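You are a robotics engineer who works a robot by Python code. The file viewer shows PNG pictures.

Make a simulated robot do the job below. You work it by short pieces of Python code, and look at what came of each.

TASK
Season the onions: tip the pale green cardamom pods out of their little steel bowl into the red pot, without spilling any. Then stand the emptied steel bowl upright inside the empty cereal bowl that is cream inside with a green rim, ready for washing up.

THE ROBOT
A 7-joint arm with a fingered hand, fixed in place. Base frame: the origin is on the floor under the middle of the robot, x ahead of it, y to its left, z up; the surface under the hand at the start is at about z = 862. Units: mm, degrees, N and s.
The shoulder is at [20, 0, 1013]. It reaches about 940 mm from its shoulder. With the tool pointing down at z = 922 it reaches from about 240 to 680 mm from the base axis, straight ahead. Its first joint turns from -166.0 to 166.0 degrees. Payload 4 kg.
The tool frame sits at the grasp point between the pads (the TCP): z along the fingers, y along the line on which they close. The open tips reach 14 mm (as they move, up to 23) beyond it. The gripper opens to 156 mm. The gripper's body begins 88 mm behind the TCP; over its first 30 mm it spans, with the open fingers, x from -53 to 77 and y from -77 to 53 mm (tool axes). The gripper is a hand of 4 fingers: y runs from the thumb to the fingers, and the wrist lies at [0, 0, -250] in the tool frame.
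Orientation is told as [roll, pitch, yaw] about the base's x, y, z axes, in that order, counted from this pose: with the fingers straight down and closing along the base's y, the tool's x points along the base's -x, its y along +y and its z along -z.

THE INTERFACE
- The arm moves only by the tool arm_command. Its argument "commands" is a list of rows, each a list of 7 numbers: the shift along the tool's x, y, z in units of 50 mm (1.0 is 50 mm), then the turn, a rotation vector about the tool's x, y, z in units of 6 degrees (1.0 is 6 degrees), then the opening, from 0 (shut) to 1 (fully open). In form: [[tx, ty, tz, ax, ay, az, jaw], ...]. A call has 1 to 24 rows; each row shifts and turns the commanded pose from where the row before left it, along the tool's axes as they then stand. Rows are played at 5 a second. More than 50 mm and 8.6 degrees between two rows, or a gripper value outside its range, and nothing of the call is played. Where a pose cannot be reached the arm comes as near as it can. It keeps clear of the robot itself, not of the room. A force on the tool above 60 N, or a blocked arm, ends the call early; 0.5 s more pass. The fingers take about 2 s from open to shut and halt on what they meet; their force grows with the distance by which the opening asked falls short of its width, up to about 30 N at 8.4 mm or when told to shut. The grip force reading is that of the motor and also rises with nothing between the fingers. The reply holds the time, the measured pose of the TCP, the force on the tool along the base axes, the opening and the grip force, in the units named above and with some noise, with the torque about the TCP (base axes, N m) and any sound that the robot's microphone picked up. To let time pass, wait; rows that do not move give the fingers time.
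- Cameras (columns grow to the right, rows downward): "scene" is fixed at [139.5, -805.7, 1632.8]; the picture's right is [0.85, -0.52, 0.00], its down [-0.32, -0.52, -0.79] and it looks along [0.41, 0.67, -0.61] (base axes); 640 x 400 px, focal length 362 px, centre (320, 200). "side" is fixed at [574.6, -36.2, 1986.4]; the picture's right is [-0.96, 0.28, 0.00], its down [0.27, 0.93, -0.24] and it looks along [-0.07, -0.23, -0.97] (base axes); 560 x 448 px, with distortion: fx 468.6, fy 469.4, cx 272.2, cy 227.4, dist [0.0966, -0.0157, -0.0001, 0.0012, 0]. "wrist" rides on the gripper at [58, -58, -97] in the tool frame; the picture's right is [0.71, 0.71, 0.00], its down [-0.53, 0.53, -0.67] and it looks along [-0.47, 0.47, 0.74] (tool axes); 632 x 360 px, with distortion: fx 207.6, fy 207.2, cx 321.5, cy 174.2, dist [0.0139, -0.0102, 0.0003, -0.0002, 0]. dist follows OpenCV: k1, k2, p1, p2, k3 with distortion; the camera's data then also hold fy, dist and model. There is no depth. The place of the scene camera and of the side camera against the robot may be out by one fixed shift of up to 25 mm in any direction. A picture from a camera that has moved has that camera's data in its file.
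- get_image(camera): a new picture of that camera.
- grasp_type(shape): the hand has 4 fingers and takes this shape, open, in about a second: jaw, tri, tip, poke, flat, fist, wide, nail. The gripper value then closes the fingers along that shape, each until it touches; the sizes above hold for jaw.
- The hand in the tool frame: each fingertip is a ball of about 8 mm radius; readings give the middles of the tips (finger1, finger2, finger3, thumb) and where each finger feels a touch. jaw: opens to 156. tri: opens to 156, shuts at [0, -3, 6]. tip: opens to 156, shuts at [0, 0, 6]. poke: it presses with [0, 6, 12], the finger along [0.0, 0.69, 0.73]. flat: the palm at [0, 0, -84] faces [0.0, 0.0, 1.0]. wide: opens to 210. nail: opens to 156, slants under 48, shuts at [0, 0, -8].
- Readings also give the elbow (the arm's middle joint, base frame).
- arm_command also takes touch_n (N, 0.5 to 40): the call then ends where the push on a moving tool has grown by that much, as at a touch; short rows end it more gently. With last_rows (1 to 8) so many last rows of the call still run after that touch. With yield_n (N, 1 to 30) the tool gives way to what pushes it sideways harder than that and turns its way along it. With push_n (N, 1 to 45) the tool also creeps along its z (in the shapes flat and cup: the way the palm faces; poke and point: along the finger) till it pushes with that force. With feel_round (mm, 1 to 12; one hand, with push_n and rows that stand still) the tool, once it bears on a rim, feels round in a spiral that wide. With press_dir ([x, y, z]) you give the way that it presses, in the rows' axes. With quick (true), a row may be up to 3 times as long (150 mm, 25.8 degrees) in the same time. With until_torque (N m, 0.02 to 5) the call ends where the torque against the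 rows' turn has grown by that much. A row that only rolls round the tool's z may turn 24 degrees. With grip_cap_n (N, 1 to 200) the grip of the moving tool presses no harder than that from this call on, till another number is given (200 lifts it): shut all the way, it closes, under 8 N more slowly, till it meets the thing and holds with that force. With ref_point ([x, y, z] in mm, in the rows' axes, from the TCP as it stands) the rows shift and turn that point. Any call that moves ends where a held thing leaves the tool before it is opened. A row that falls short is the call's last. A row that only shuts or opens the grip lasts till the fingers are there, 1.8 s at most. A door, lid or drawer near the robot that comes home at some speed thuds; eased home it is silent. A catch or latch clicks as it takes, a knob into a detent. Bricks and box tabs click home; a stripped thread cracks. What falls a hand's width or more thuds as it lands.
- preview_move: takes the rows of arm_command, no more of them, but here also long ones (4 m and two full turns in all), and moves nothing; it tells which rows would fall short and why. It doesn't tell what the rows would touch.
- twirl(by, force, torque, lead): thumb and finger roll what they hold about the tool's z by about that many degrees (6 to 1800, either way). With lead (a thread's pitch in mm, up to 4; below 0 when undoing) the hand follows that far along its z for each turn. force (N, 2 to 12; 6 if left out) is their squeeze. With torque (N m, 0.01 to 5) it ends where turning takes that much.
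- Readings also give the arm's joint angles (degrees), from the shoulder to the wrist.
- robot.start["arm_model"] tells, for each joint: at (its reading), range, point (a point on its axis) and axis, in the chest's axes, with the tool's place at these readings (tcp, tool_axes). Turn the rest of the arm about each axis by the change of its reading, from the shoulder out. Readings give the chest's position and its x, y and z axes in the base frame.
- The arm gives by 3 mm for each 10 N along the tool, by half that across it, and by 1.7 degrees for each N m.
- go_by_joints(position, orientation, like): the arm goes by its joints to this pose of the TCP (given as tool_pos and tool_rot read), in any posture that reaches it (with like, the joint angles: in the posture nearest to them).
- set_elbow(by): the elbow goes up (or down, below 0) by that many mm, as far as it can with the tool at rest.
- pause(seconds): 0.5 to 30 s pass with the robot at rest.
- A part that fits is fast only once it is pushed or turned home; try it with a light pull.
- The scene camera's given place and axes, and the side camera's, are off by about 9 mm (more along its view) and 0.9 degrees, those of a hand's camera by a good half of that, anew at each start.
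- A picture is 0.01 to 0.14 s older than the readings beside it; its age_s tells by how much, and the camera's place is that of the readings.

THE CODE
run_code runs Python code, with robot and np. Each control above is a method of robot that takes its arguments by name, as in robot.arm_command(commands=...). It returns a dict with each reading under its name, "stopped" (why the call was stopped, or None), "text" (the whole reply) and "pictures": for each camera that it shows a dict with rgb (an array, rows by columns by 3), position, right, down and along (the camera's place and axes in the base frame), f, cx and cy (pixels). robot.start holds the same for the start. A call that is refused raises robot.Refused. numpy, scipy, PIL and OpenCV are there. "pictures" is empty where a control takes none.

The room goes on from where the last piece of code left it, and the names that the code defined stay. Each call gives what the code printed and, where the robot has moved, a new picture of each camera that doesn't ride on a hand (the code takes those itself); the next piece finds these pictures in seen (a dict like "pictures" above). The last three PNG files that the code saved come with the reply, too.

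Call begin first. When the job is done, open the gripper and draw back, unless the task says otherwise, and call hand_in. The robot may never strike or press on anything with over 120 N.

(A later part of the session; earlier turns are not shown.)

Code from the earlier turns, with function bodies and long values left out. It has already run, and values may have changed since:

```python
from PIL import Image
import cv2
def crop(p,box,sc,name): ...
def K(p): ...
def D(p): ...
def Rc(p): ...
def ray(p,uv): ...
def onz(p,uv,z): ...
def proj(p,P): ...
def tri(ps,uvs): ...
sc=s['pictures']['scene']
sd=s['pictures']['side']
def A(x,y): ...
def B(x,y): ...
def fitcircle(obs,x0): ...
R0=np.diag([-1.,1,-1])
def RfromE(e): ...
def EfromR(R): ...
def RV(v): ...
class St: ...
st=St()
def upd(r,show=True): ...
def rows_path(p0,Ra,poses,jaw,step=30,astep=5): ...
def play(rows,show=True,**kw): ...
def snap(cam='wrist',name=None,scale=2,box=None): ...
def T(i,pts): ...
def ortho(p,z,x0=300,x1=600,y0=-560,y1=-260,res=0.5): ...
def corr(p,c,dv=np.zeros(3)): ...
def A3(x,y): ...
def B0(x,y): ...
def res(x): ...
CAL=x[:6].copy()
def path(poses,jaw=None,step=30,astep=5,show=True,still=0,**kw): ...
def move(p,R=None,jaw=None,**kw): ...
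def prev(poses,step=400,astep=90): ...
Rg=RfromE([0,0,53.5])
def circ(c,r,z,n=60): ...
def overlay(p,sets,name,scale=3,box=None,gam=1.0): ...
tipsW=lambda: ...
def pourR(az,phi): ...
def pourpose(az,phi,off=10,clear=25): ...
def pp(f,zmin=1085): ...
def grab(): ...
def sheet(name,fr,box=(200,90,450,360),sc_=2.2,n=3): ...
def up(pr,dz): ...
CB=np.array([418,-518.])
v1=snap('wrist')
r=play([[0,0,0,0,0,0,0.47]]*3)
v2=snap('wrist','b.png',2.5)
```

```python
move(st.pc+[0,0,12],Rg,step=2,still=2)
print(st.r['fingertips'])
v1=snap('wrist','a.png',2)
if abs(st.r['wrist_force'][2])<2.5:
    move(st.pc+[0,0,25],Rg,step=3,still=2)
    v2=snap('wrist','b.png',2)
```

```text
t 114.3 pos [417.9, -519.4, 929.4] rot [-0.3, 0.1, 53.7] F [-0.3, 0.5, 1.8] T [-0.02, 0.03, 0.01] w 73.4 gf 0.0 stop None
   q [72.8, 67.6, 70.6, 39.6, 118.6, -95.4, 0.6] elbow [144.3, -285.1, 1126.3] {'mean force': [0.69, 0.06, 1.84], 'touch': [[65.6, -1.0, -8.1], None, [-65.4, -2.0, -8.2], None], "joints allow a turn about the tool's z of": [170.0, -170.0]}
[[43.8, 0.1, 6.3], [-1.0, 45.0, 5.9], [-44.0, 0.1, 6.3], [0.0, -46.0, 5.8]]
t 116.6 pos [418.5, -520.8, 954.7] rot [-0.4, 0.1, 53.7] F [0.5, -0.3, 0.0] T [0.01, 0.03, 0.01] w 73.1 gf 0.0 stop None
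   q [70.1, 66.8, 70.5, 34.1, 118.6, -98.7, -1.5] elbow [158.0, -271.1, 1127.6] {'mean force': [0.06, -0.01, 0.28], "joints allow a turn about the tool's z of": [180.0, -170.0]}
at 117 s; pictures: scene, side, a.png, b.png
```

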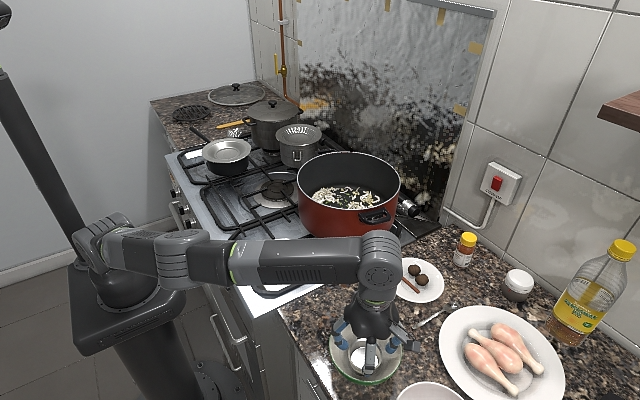

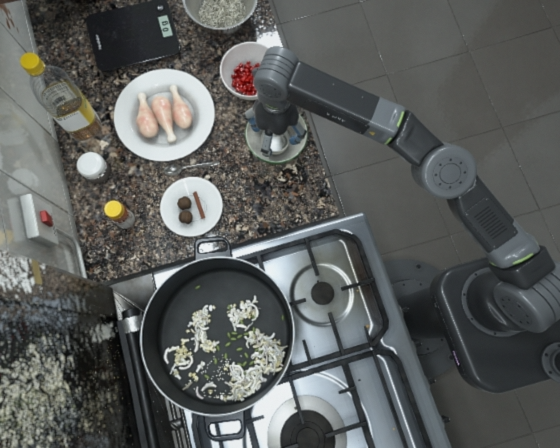

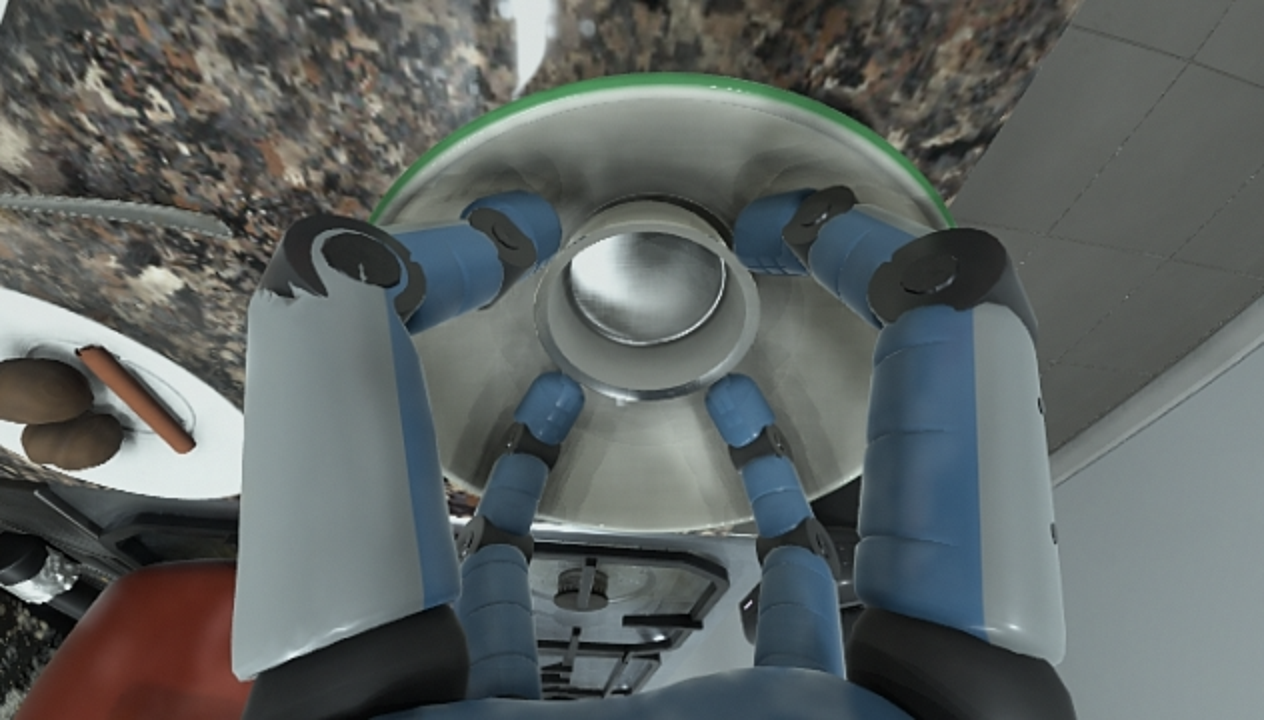

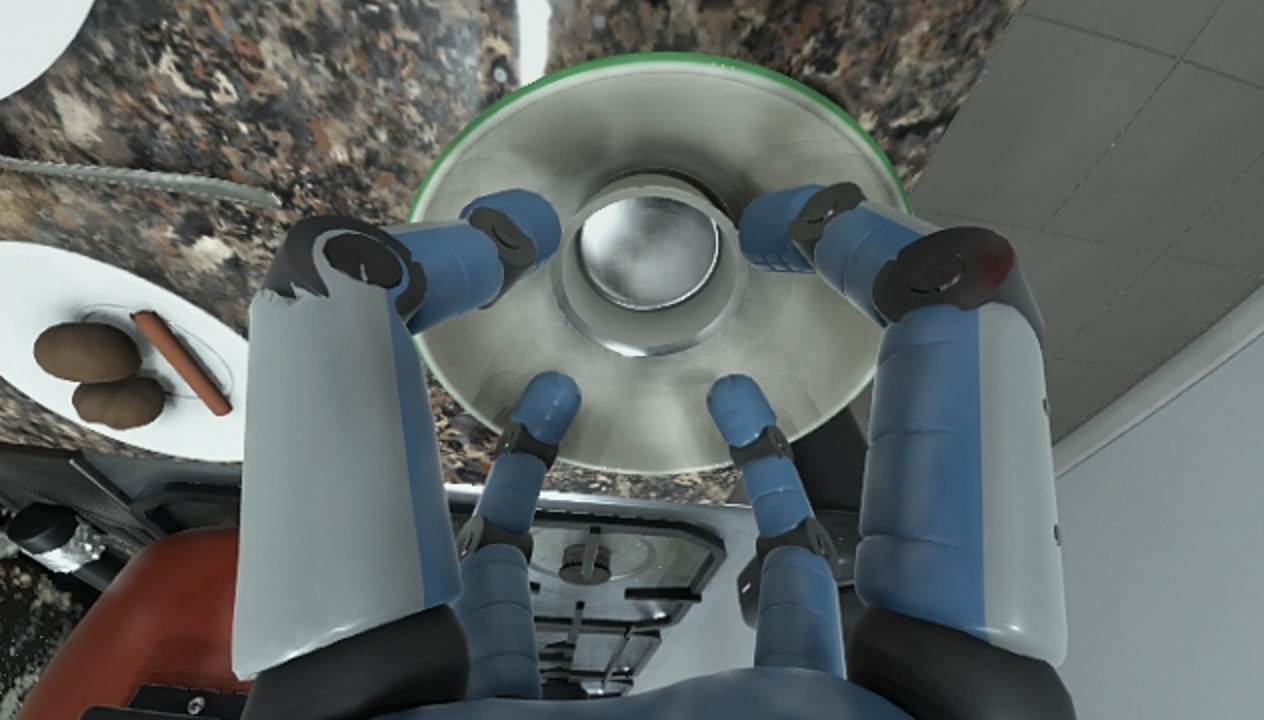

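```python
path([([416,-516,990],Rg),([400,-460,1040],Rg)],step=12)
move([390,-440,1060],Rg,jaw=1.0,still=2)
v1=snap('wrist','a.png',2)
path([([290,-400,1100],RfromE([0,0,20])),([220,-400,1100],R0)],step=25,astep=6,still=2)
robot.pause(seconds=1)
e1=snap('side');e2=snap('scene')
def dif(a,b):
    a=cv2.GaussianBlur(a.astype(np.float32),(0,0),0.8);b=cv2.GaussianBlur(b.astype(np.float32),(0,0),0.8)
    b*=np.median(a/(b+1e-3),axis=(0,1))
    return np.clip(np.abs(a-b)*5,0,255).astype(np.uint8)
Image.fromarray(np.hstack([e1['rgb'],dif(sd['rgb'],e1['rgb'])])).resize((1792,717),Image.BICUBIC).save('b.png')
Image.fromarray(np.hstack([e2['rgb'][:,140:],dif(sc['rgb'],e2['rgb'])[:,140:]])).resize((1800,720),Image.BICUBIC).save('c.png')
```

```text
t 119.2 pos [399.7, -460.1, 1040.2] rot [-0.3, 0.1, 53.6] F [-0.2, 0.0, -0.1] T [-0.01, -0.01, -0.02] w 73.1 gf 0.0 stop None
   q [79.3, 55.2, 76.4, 50.7, 125.0, -102.0, 7.4] elbow [104.1, -261.8, 1189.9] {"joints allow a turn about the tool's z of": [170.0, -180.0]}
t 120.4 pos [390.5, -438.4, 1060.4] rot [-0.2, 0.1, 53.7] F [-0.3, 0.1, 0.2] T [0.0, -0.03, 0.04] w 147.7 gf 0.1 stop None
   q [82.8, 52.0, 78.8, 55.9, 127.5, -102.4, 9.8] elbow [87.9, -255.5, 1207.7] {'mean force': [-0.05, 0.17, 0.15], "joints allow a turn about the tool's z of": [170.0, -180.0]}
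t 123.1 pos [218.8, -399.7, 1099.7] rot [-0.3, -0.3, -0.2] F [0.2, -0.2, -0.3] T [-0.02, -0.03, 0.0] w 155.0 gf 0.0 stop None
   q [126.9, 32.5, 91.9, 85.5, 147.3, -94.4, 52.5] elbow [-55.2, -160.0, 1289.3] {'mean force': [-0.25, -0.06, 0.02], "joints allow a turn about the tool's z of": [130.0, -240.0]}
at 124 s; pictures: scene, side, a.png, b.png, c.png
```

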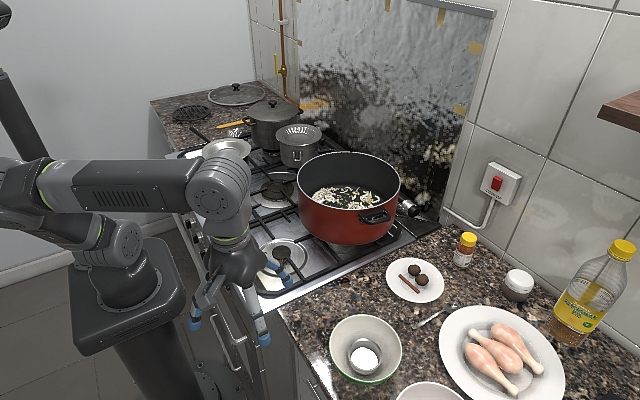

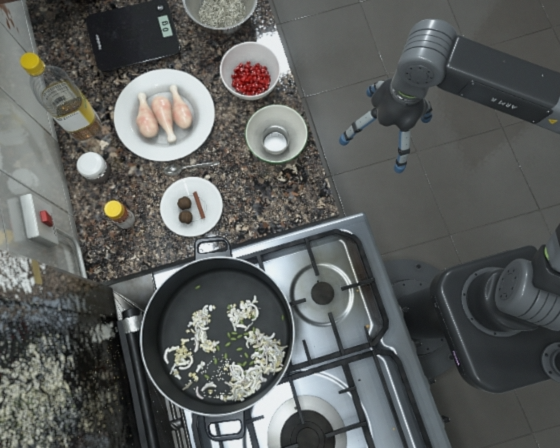

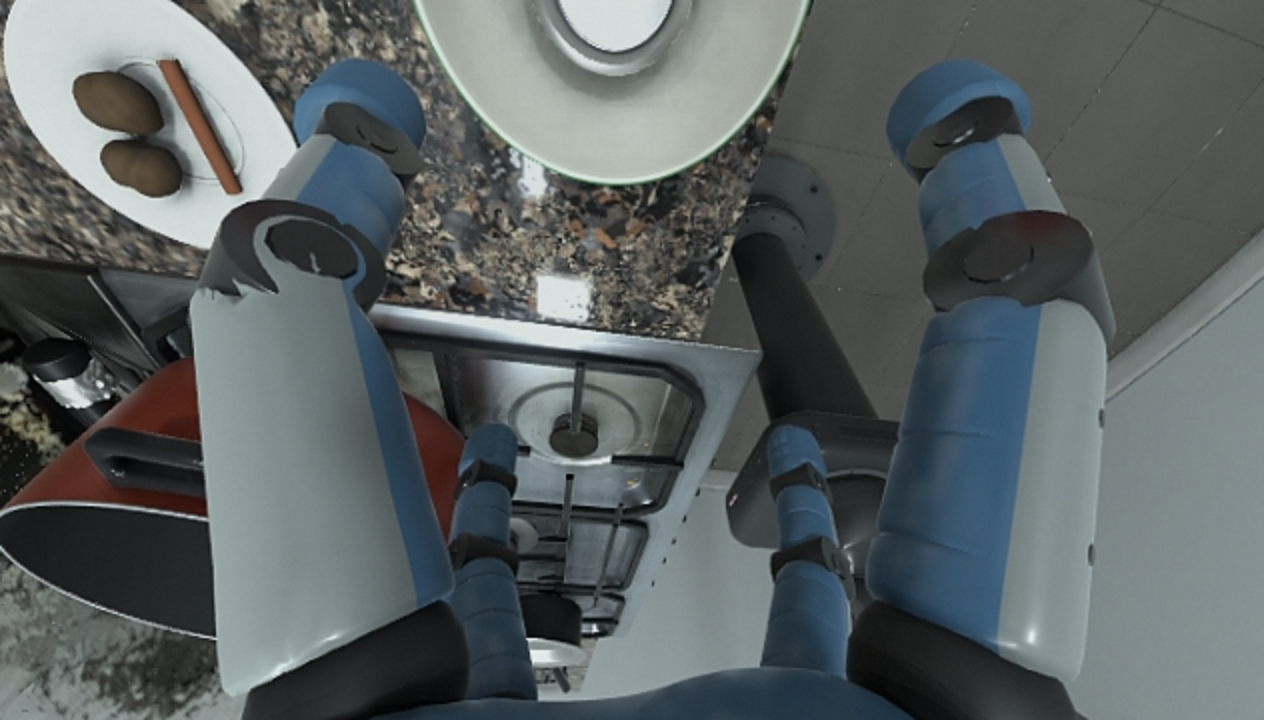

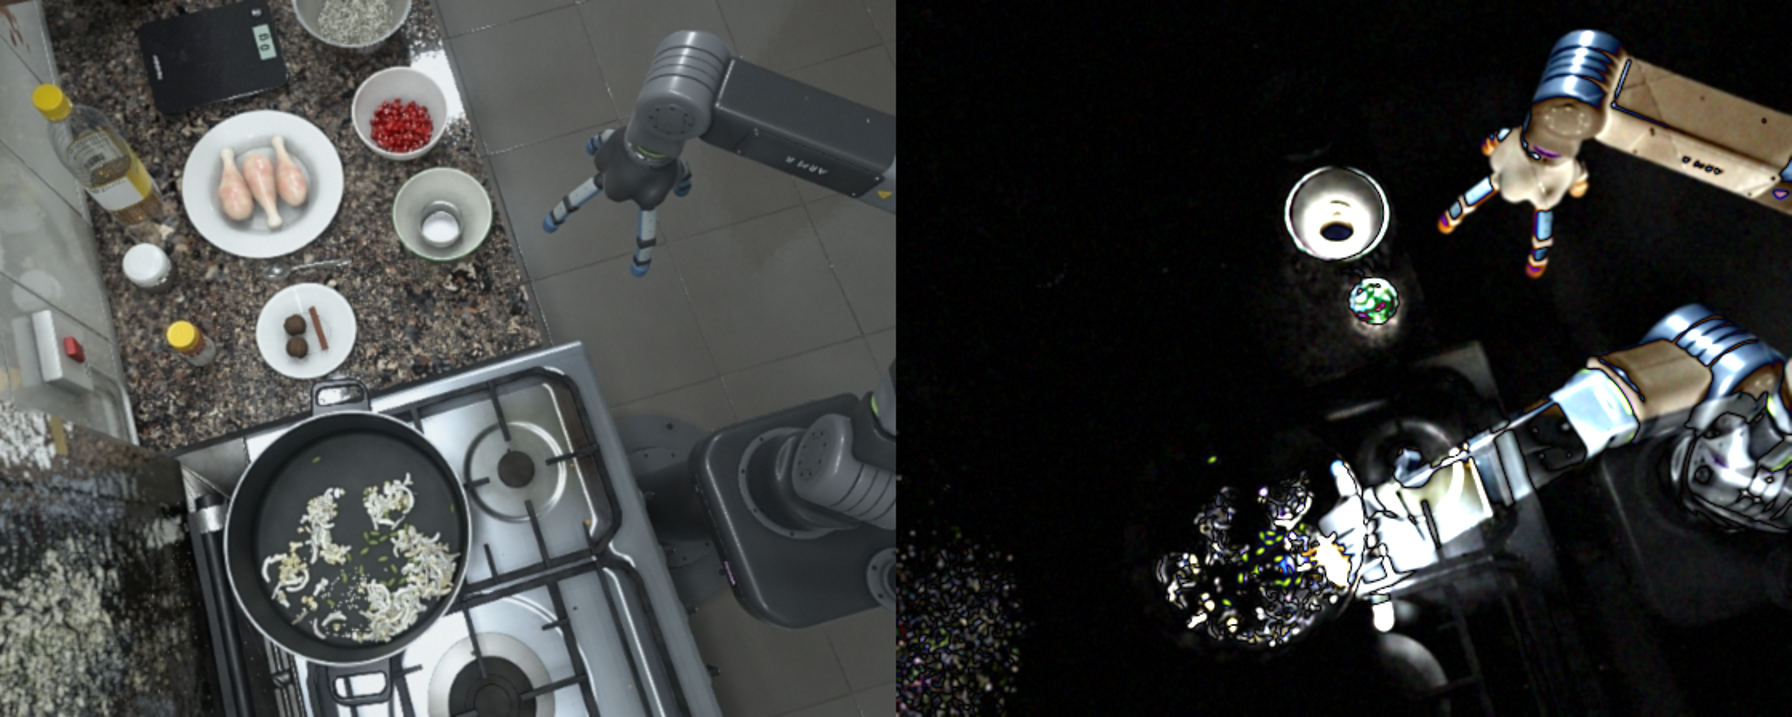

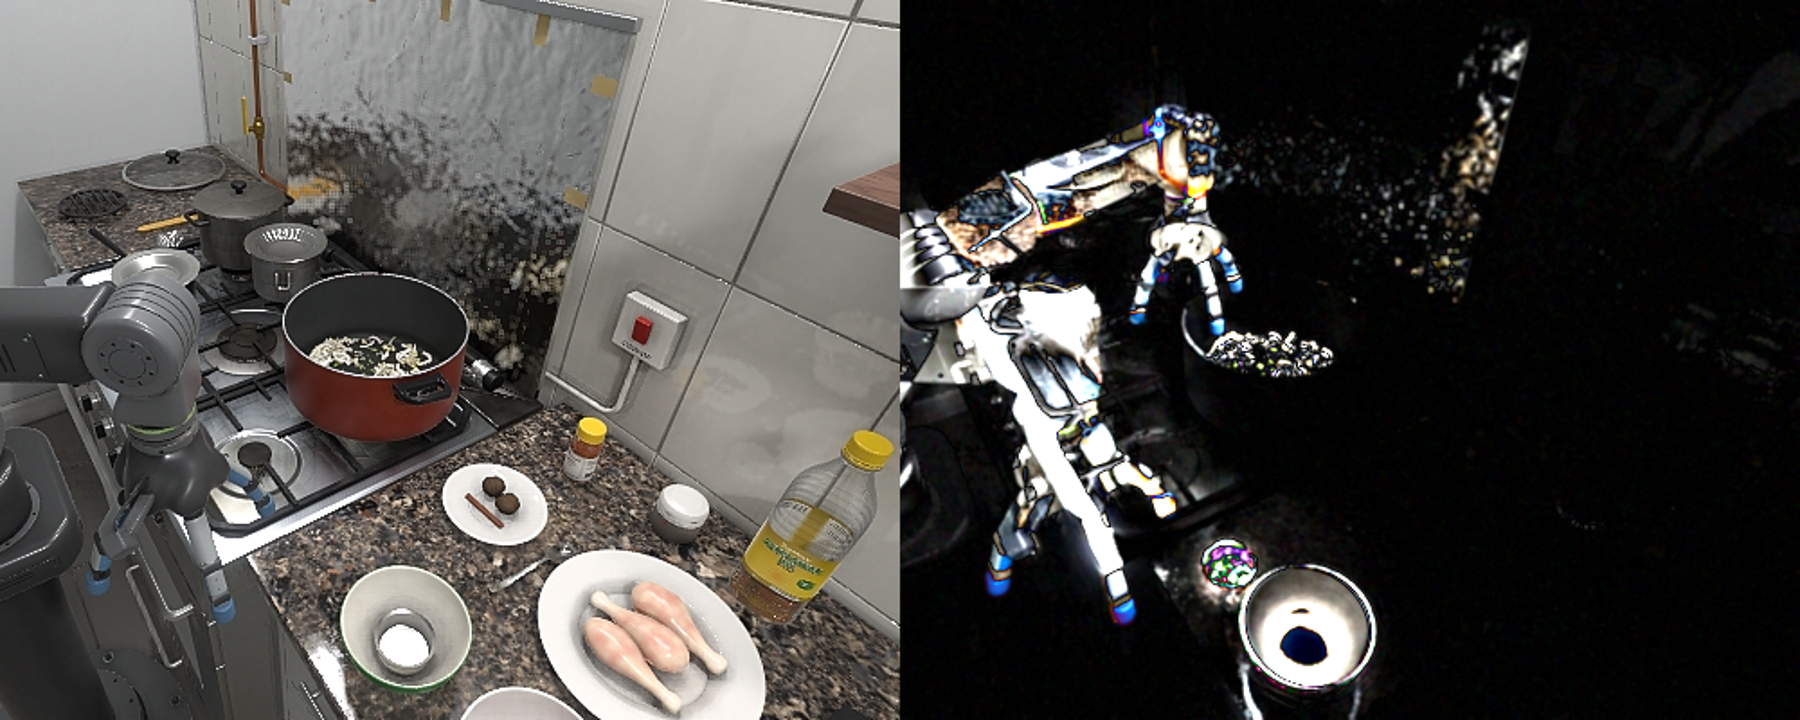

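Request:
hand_in()

```text
Handed in.
```

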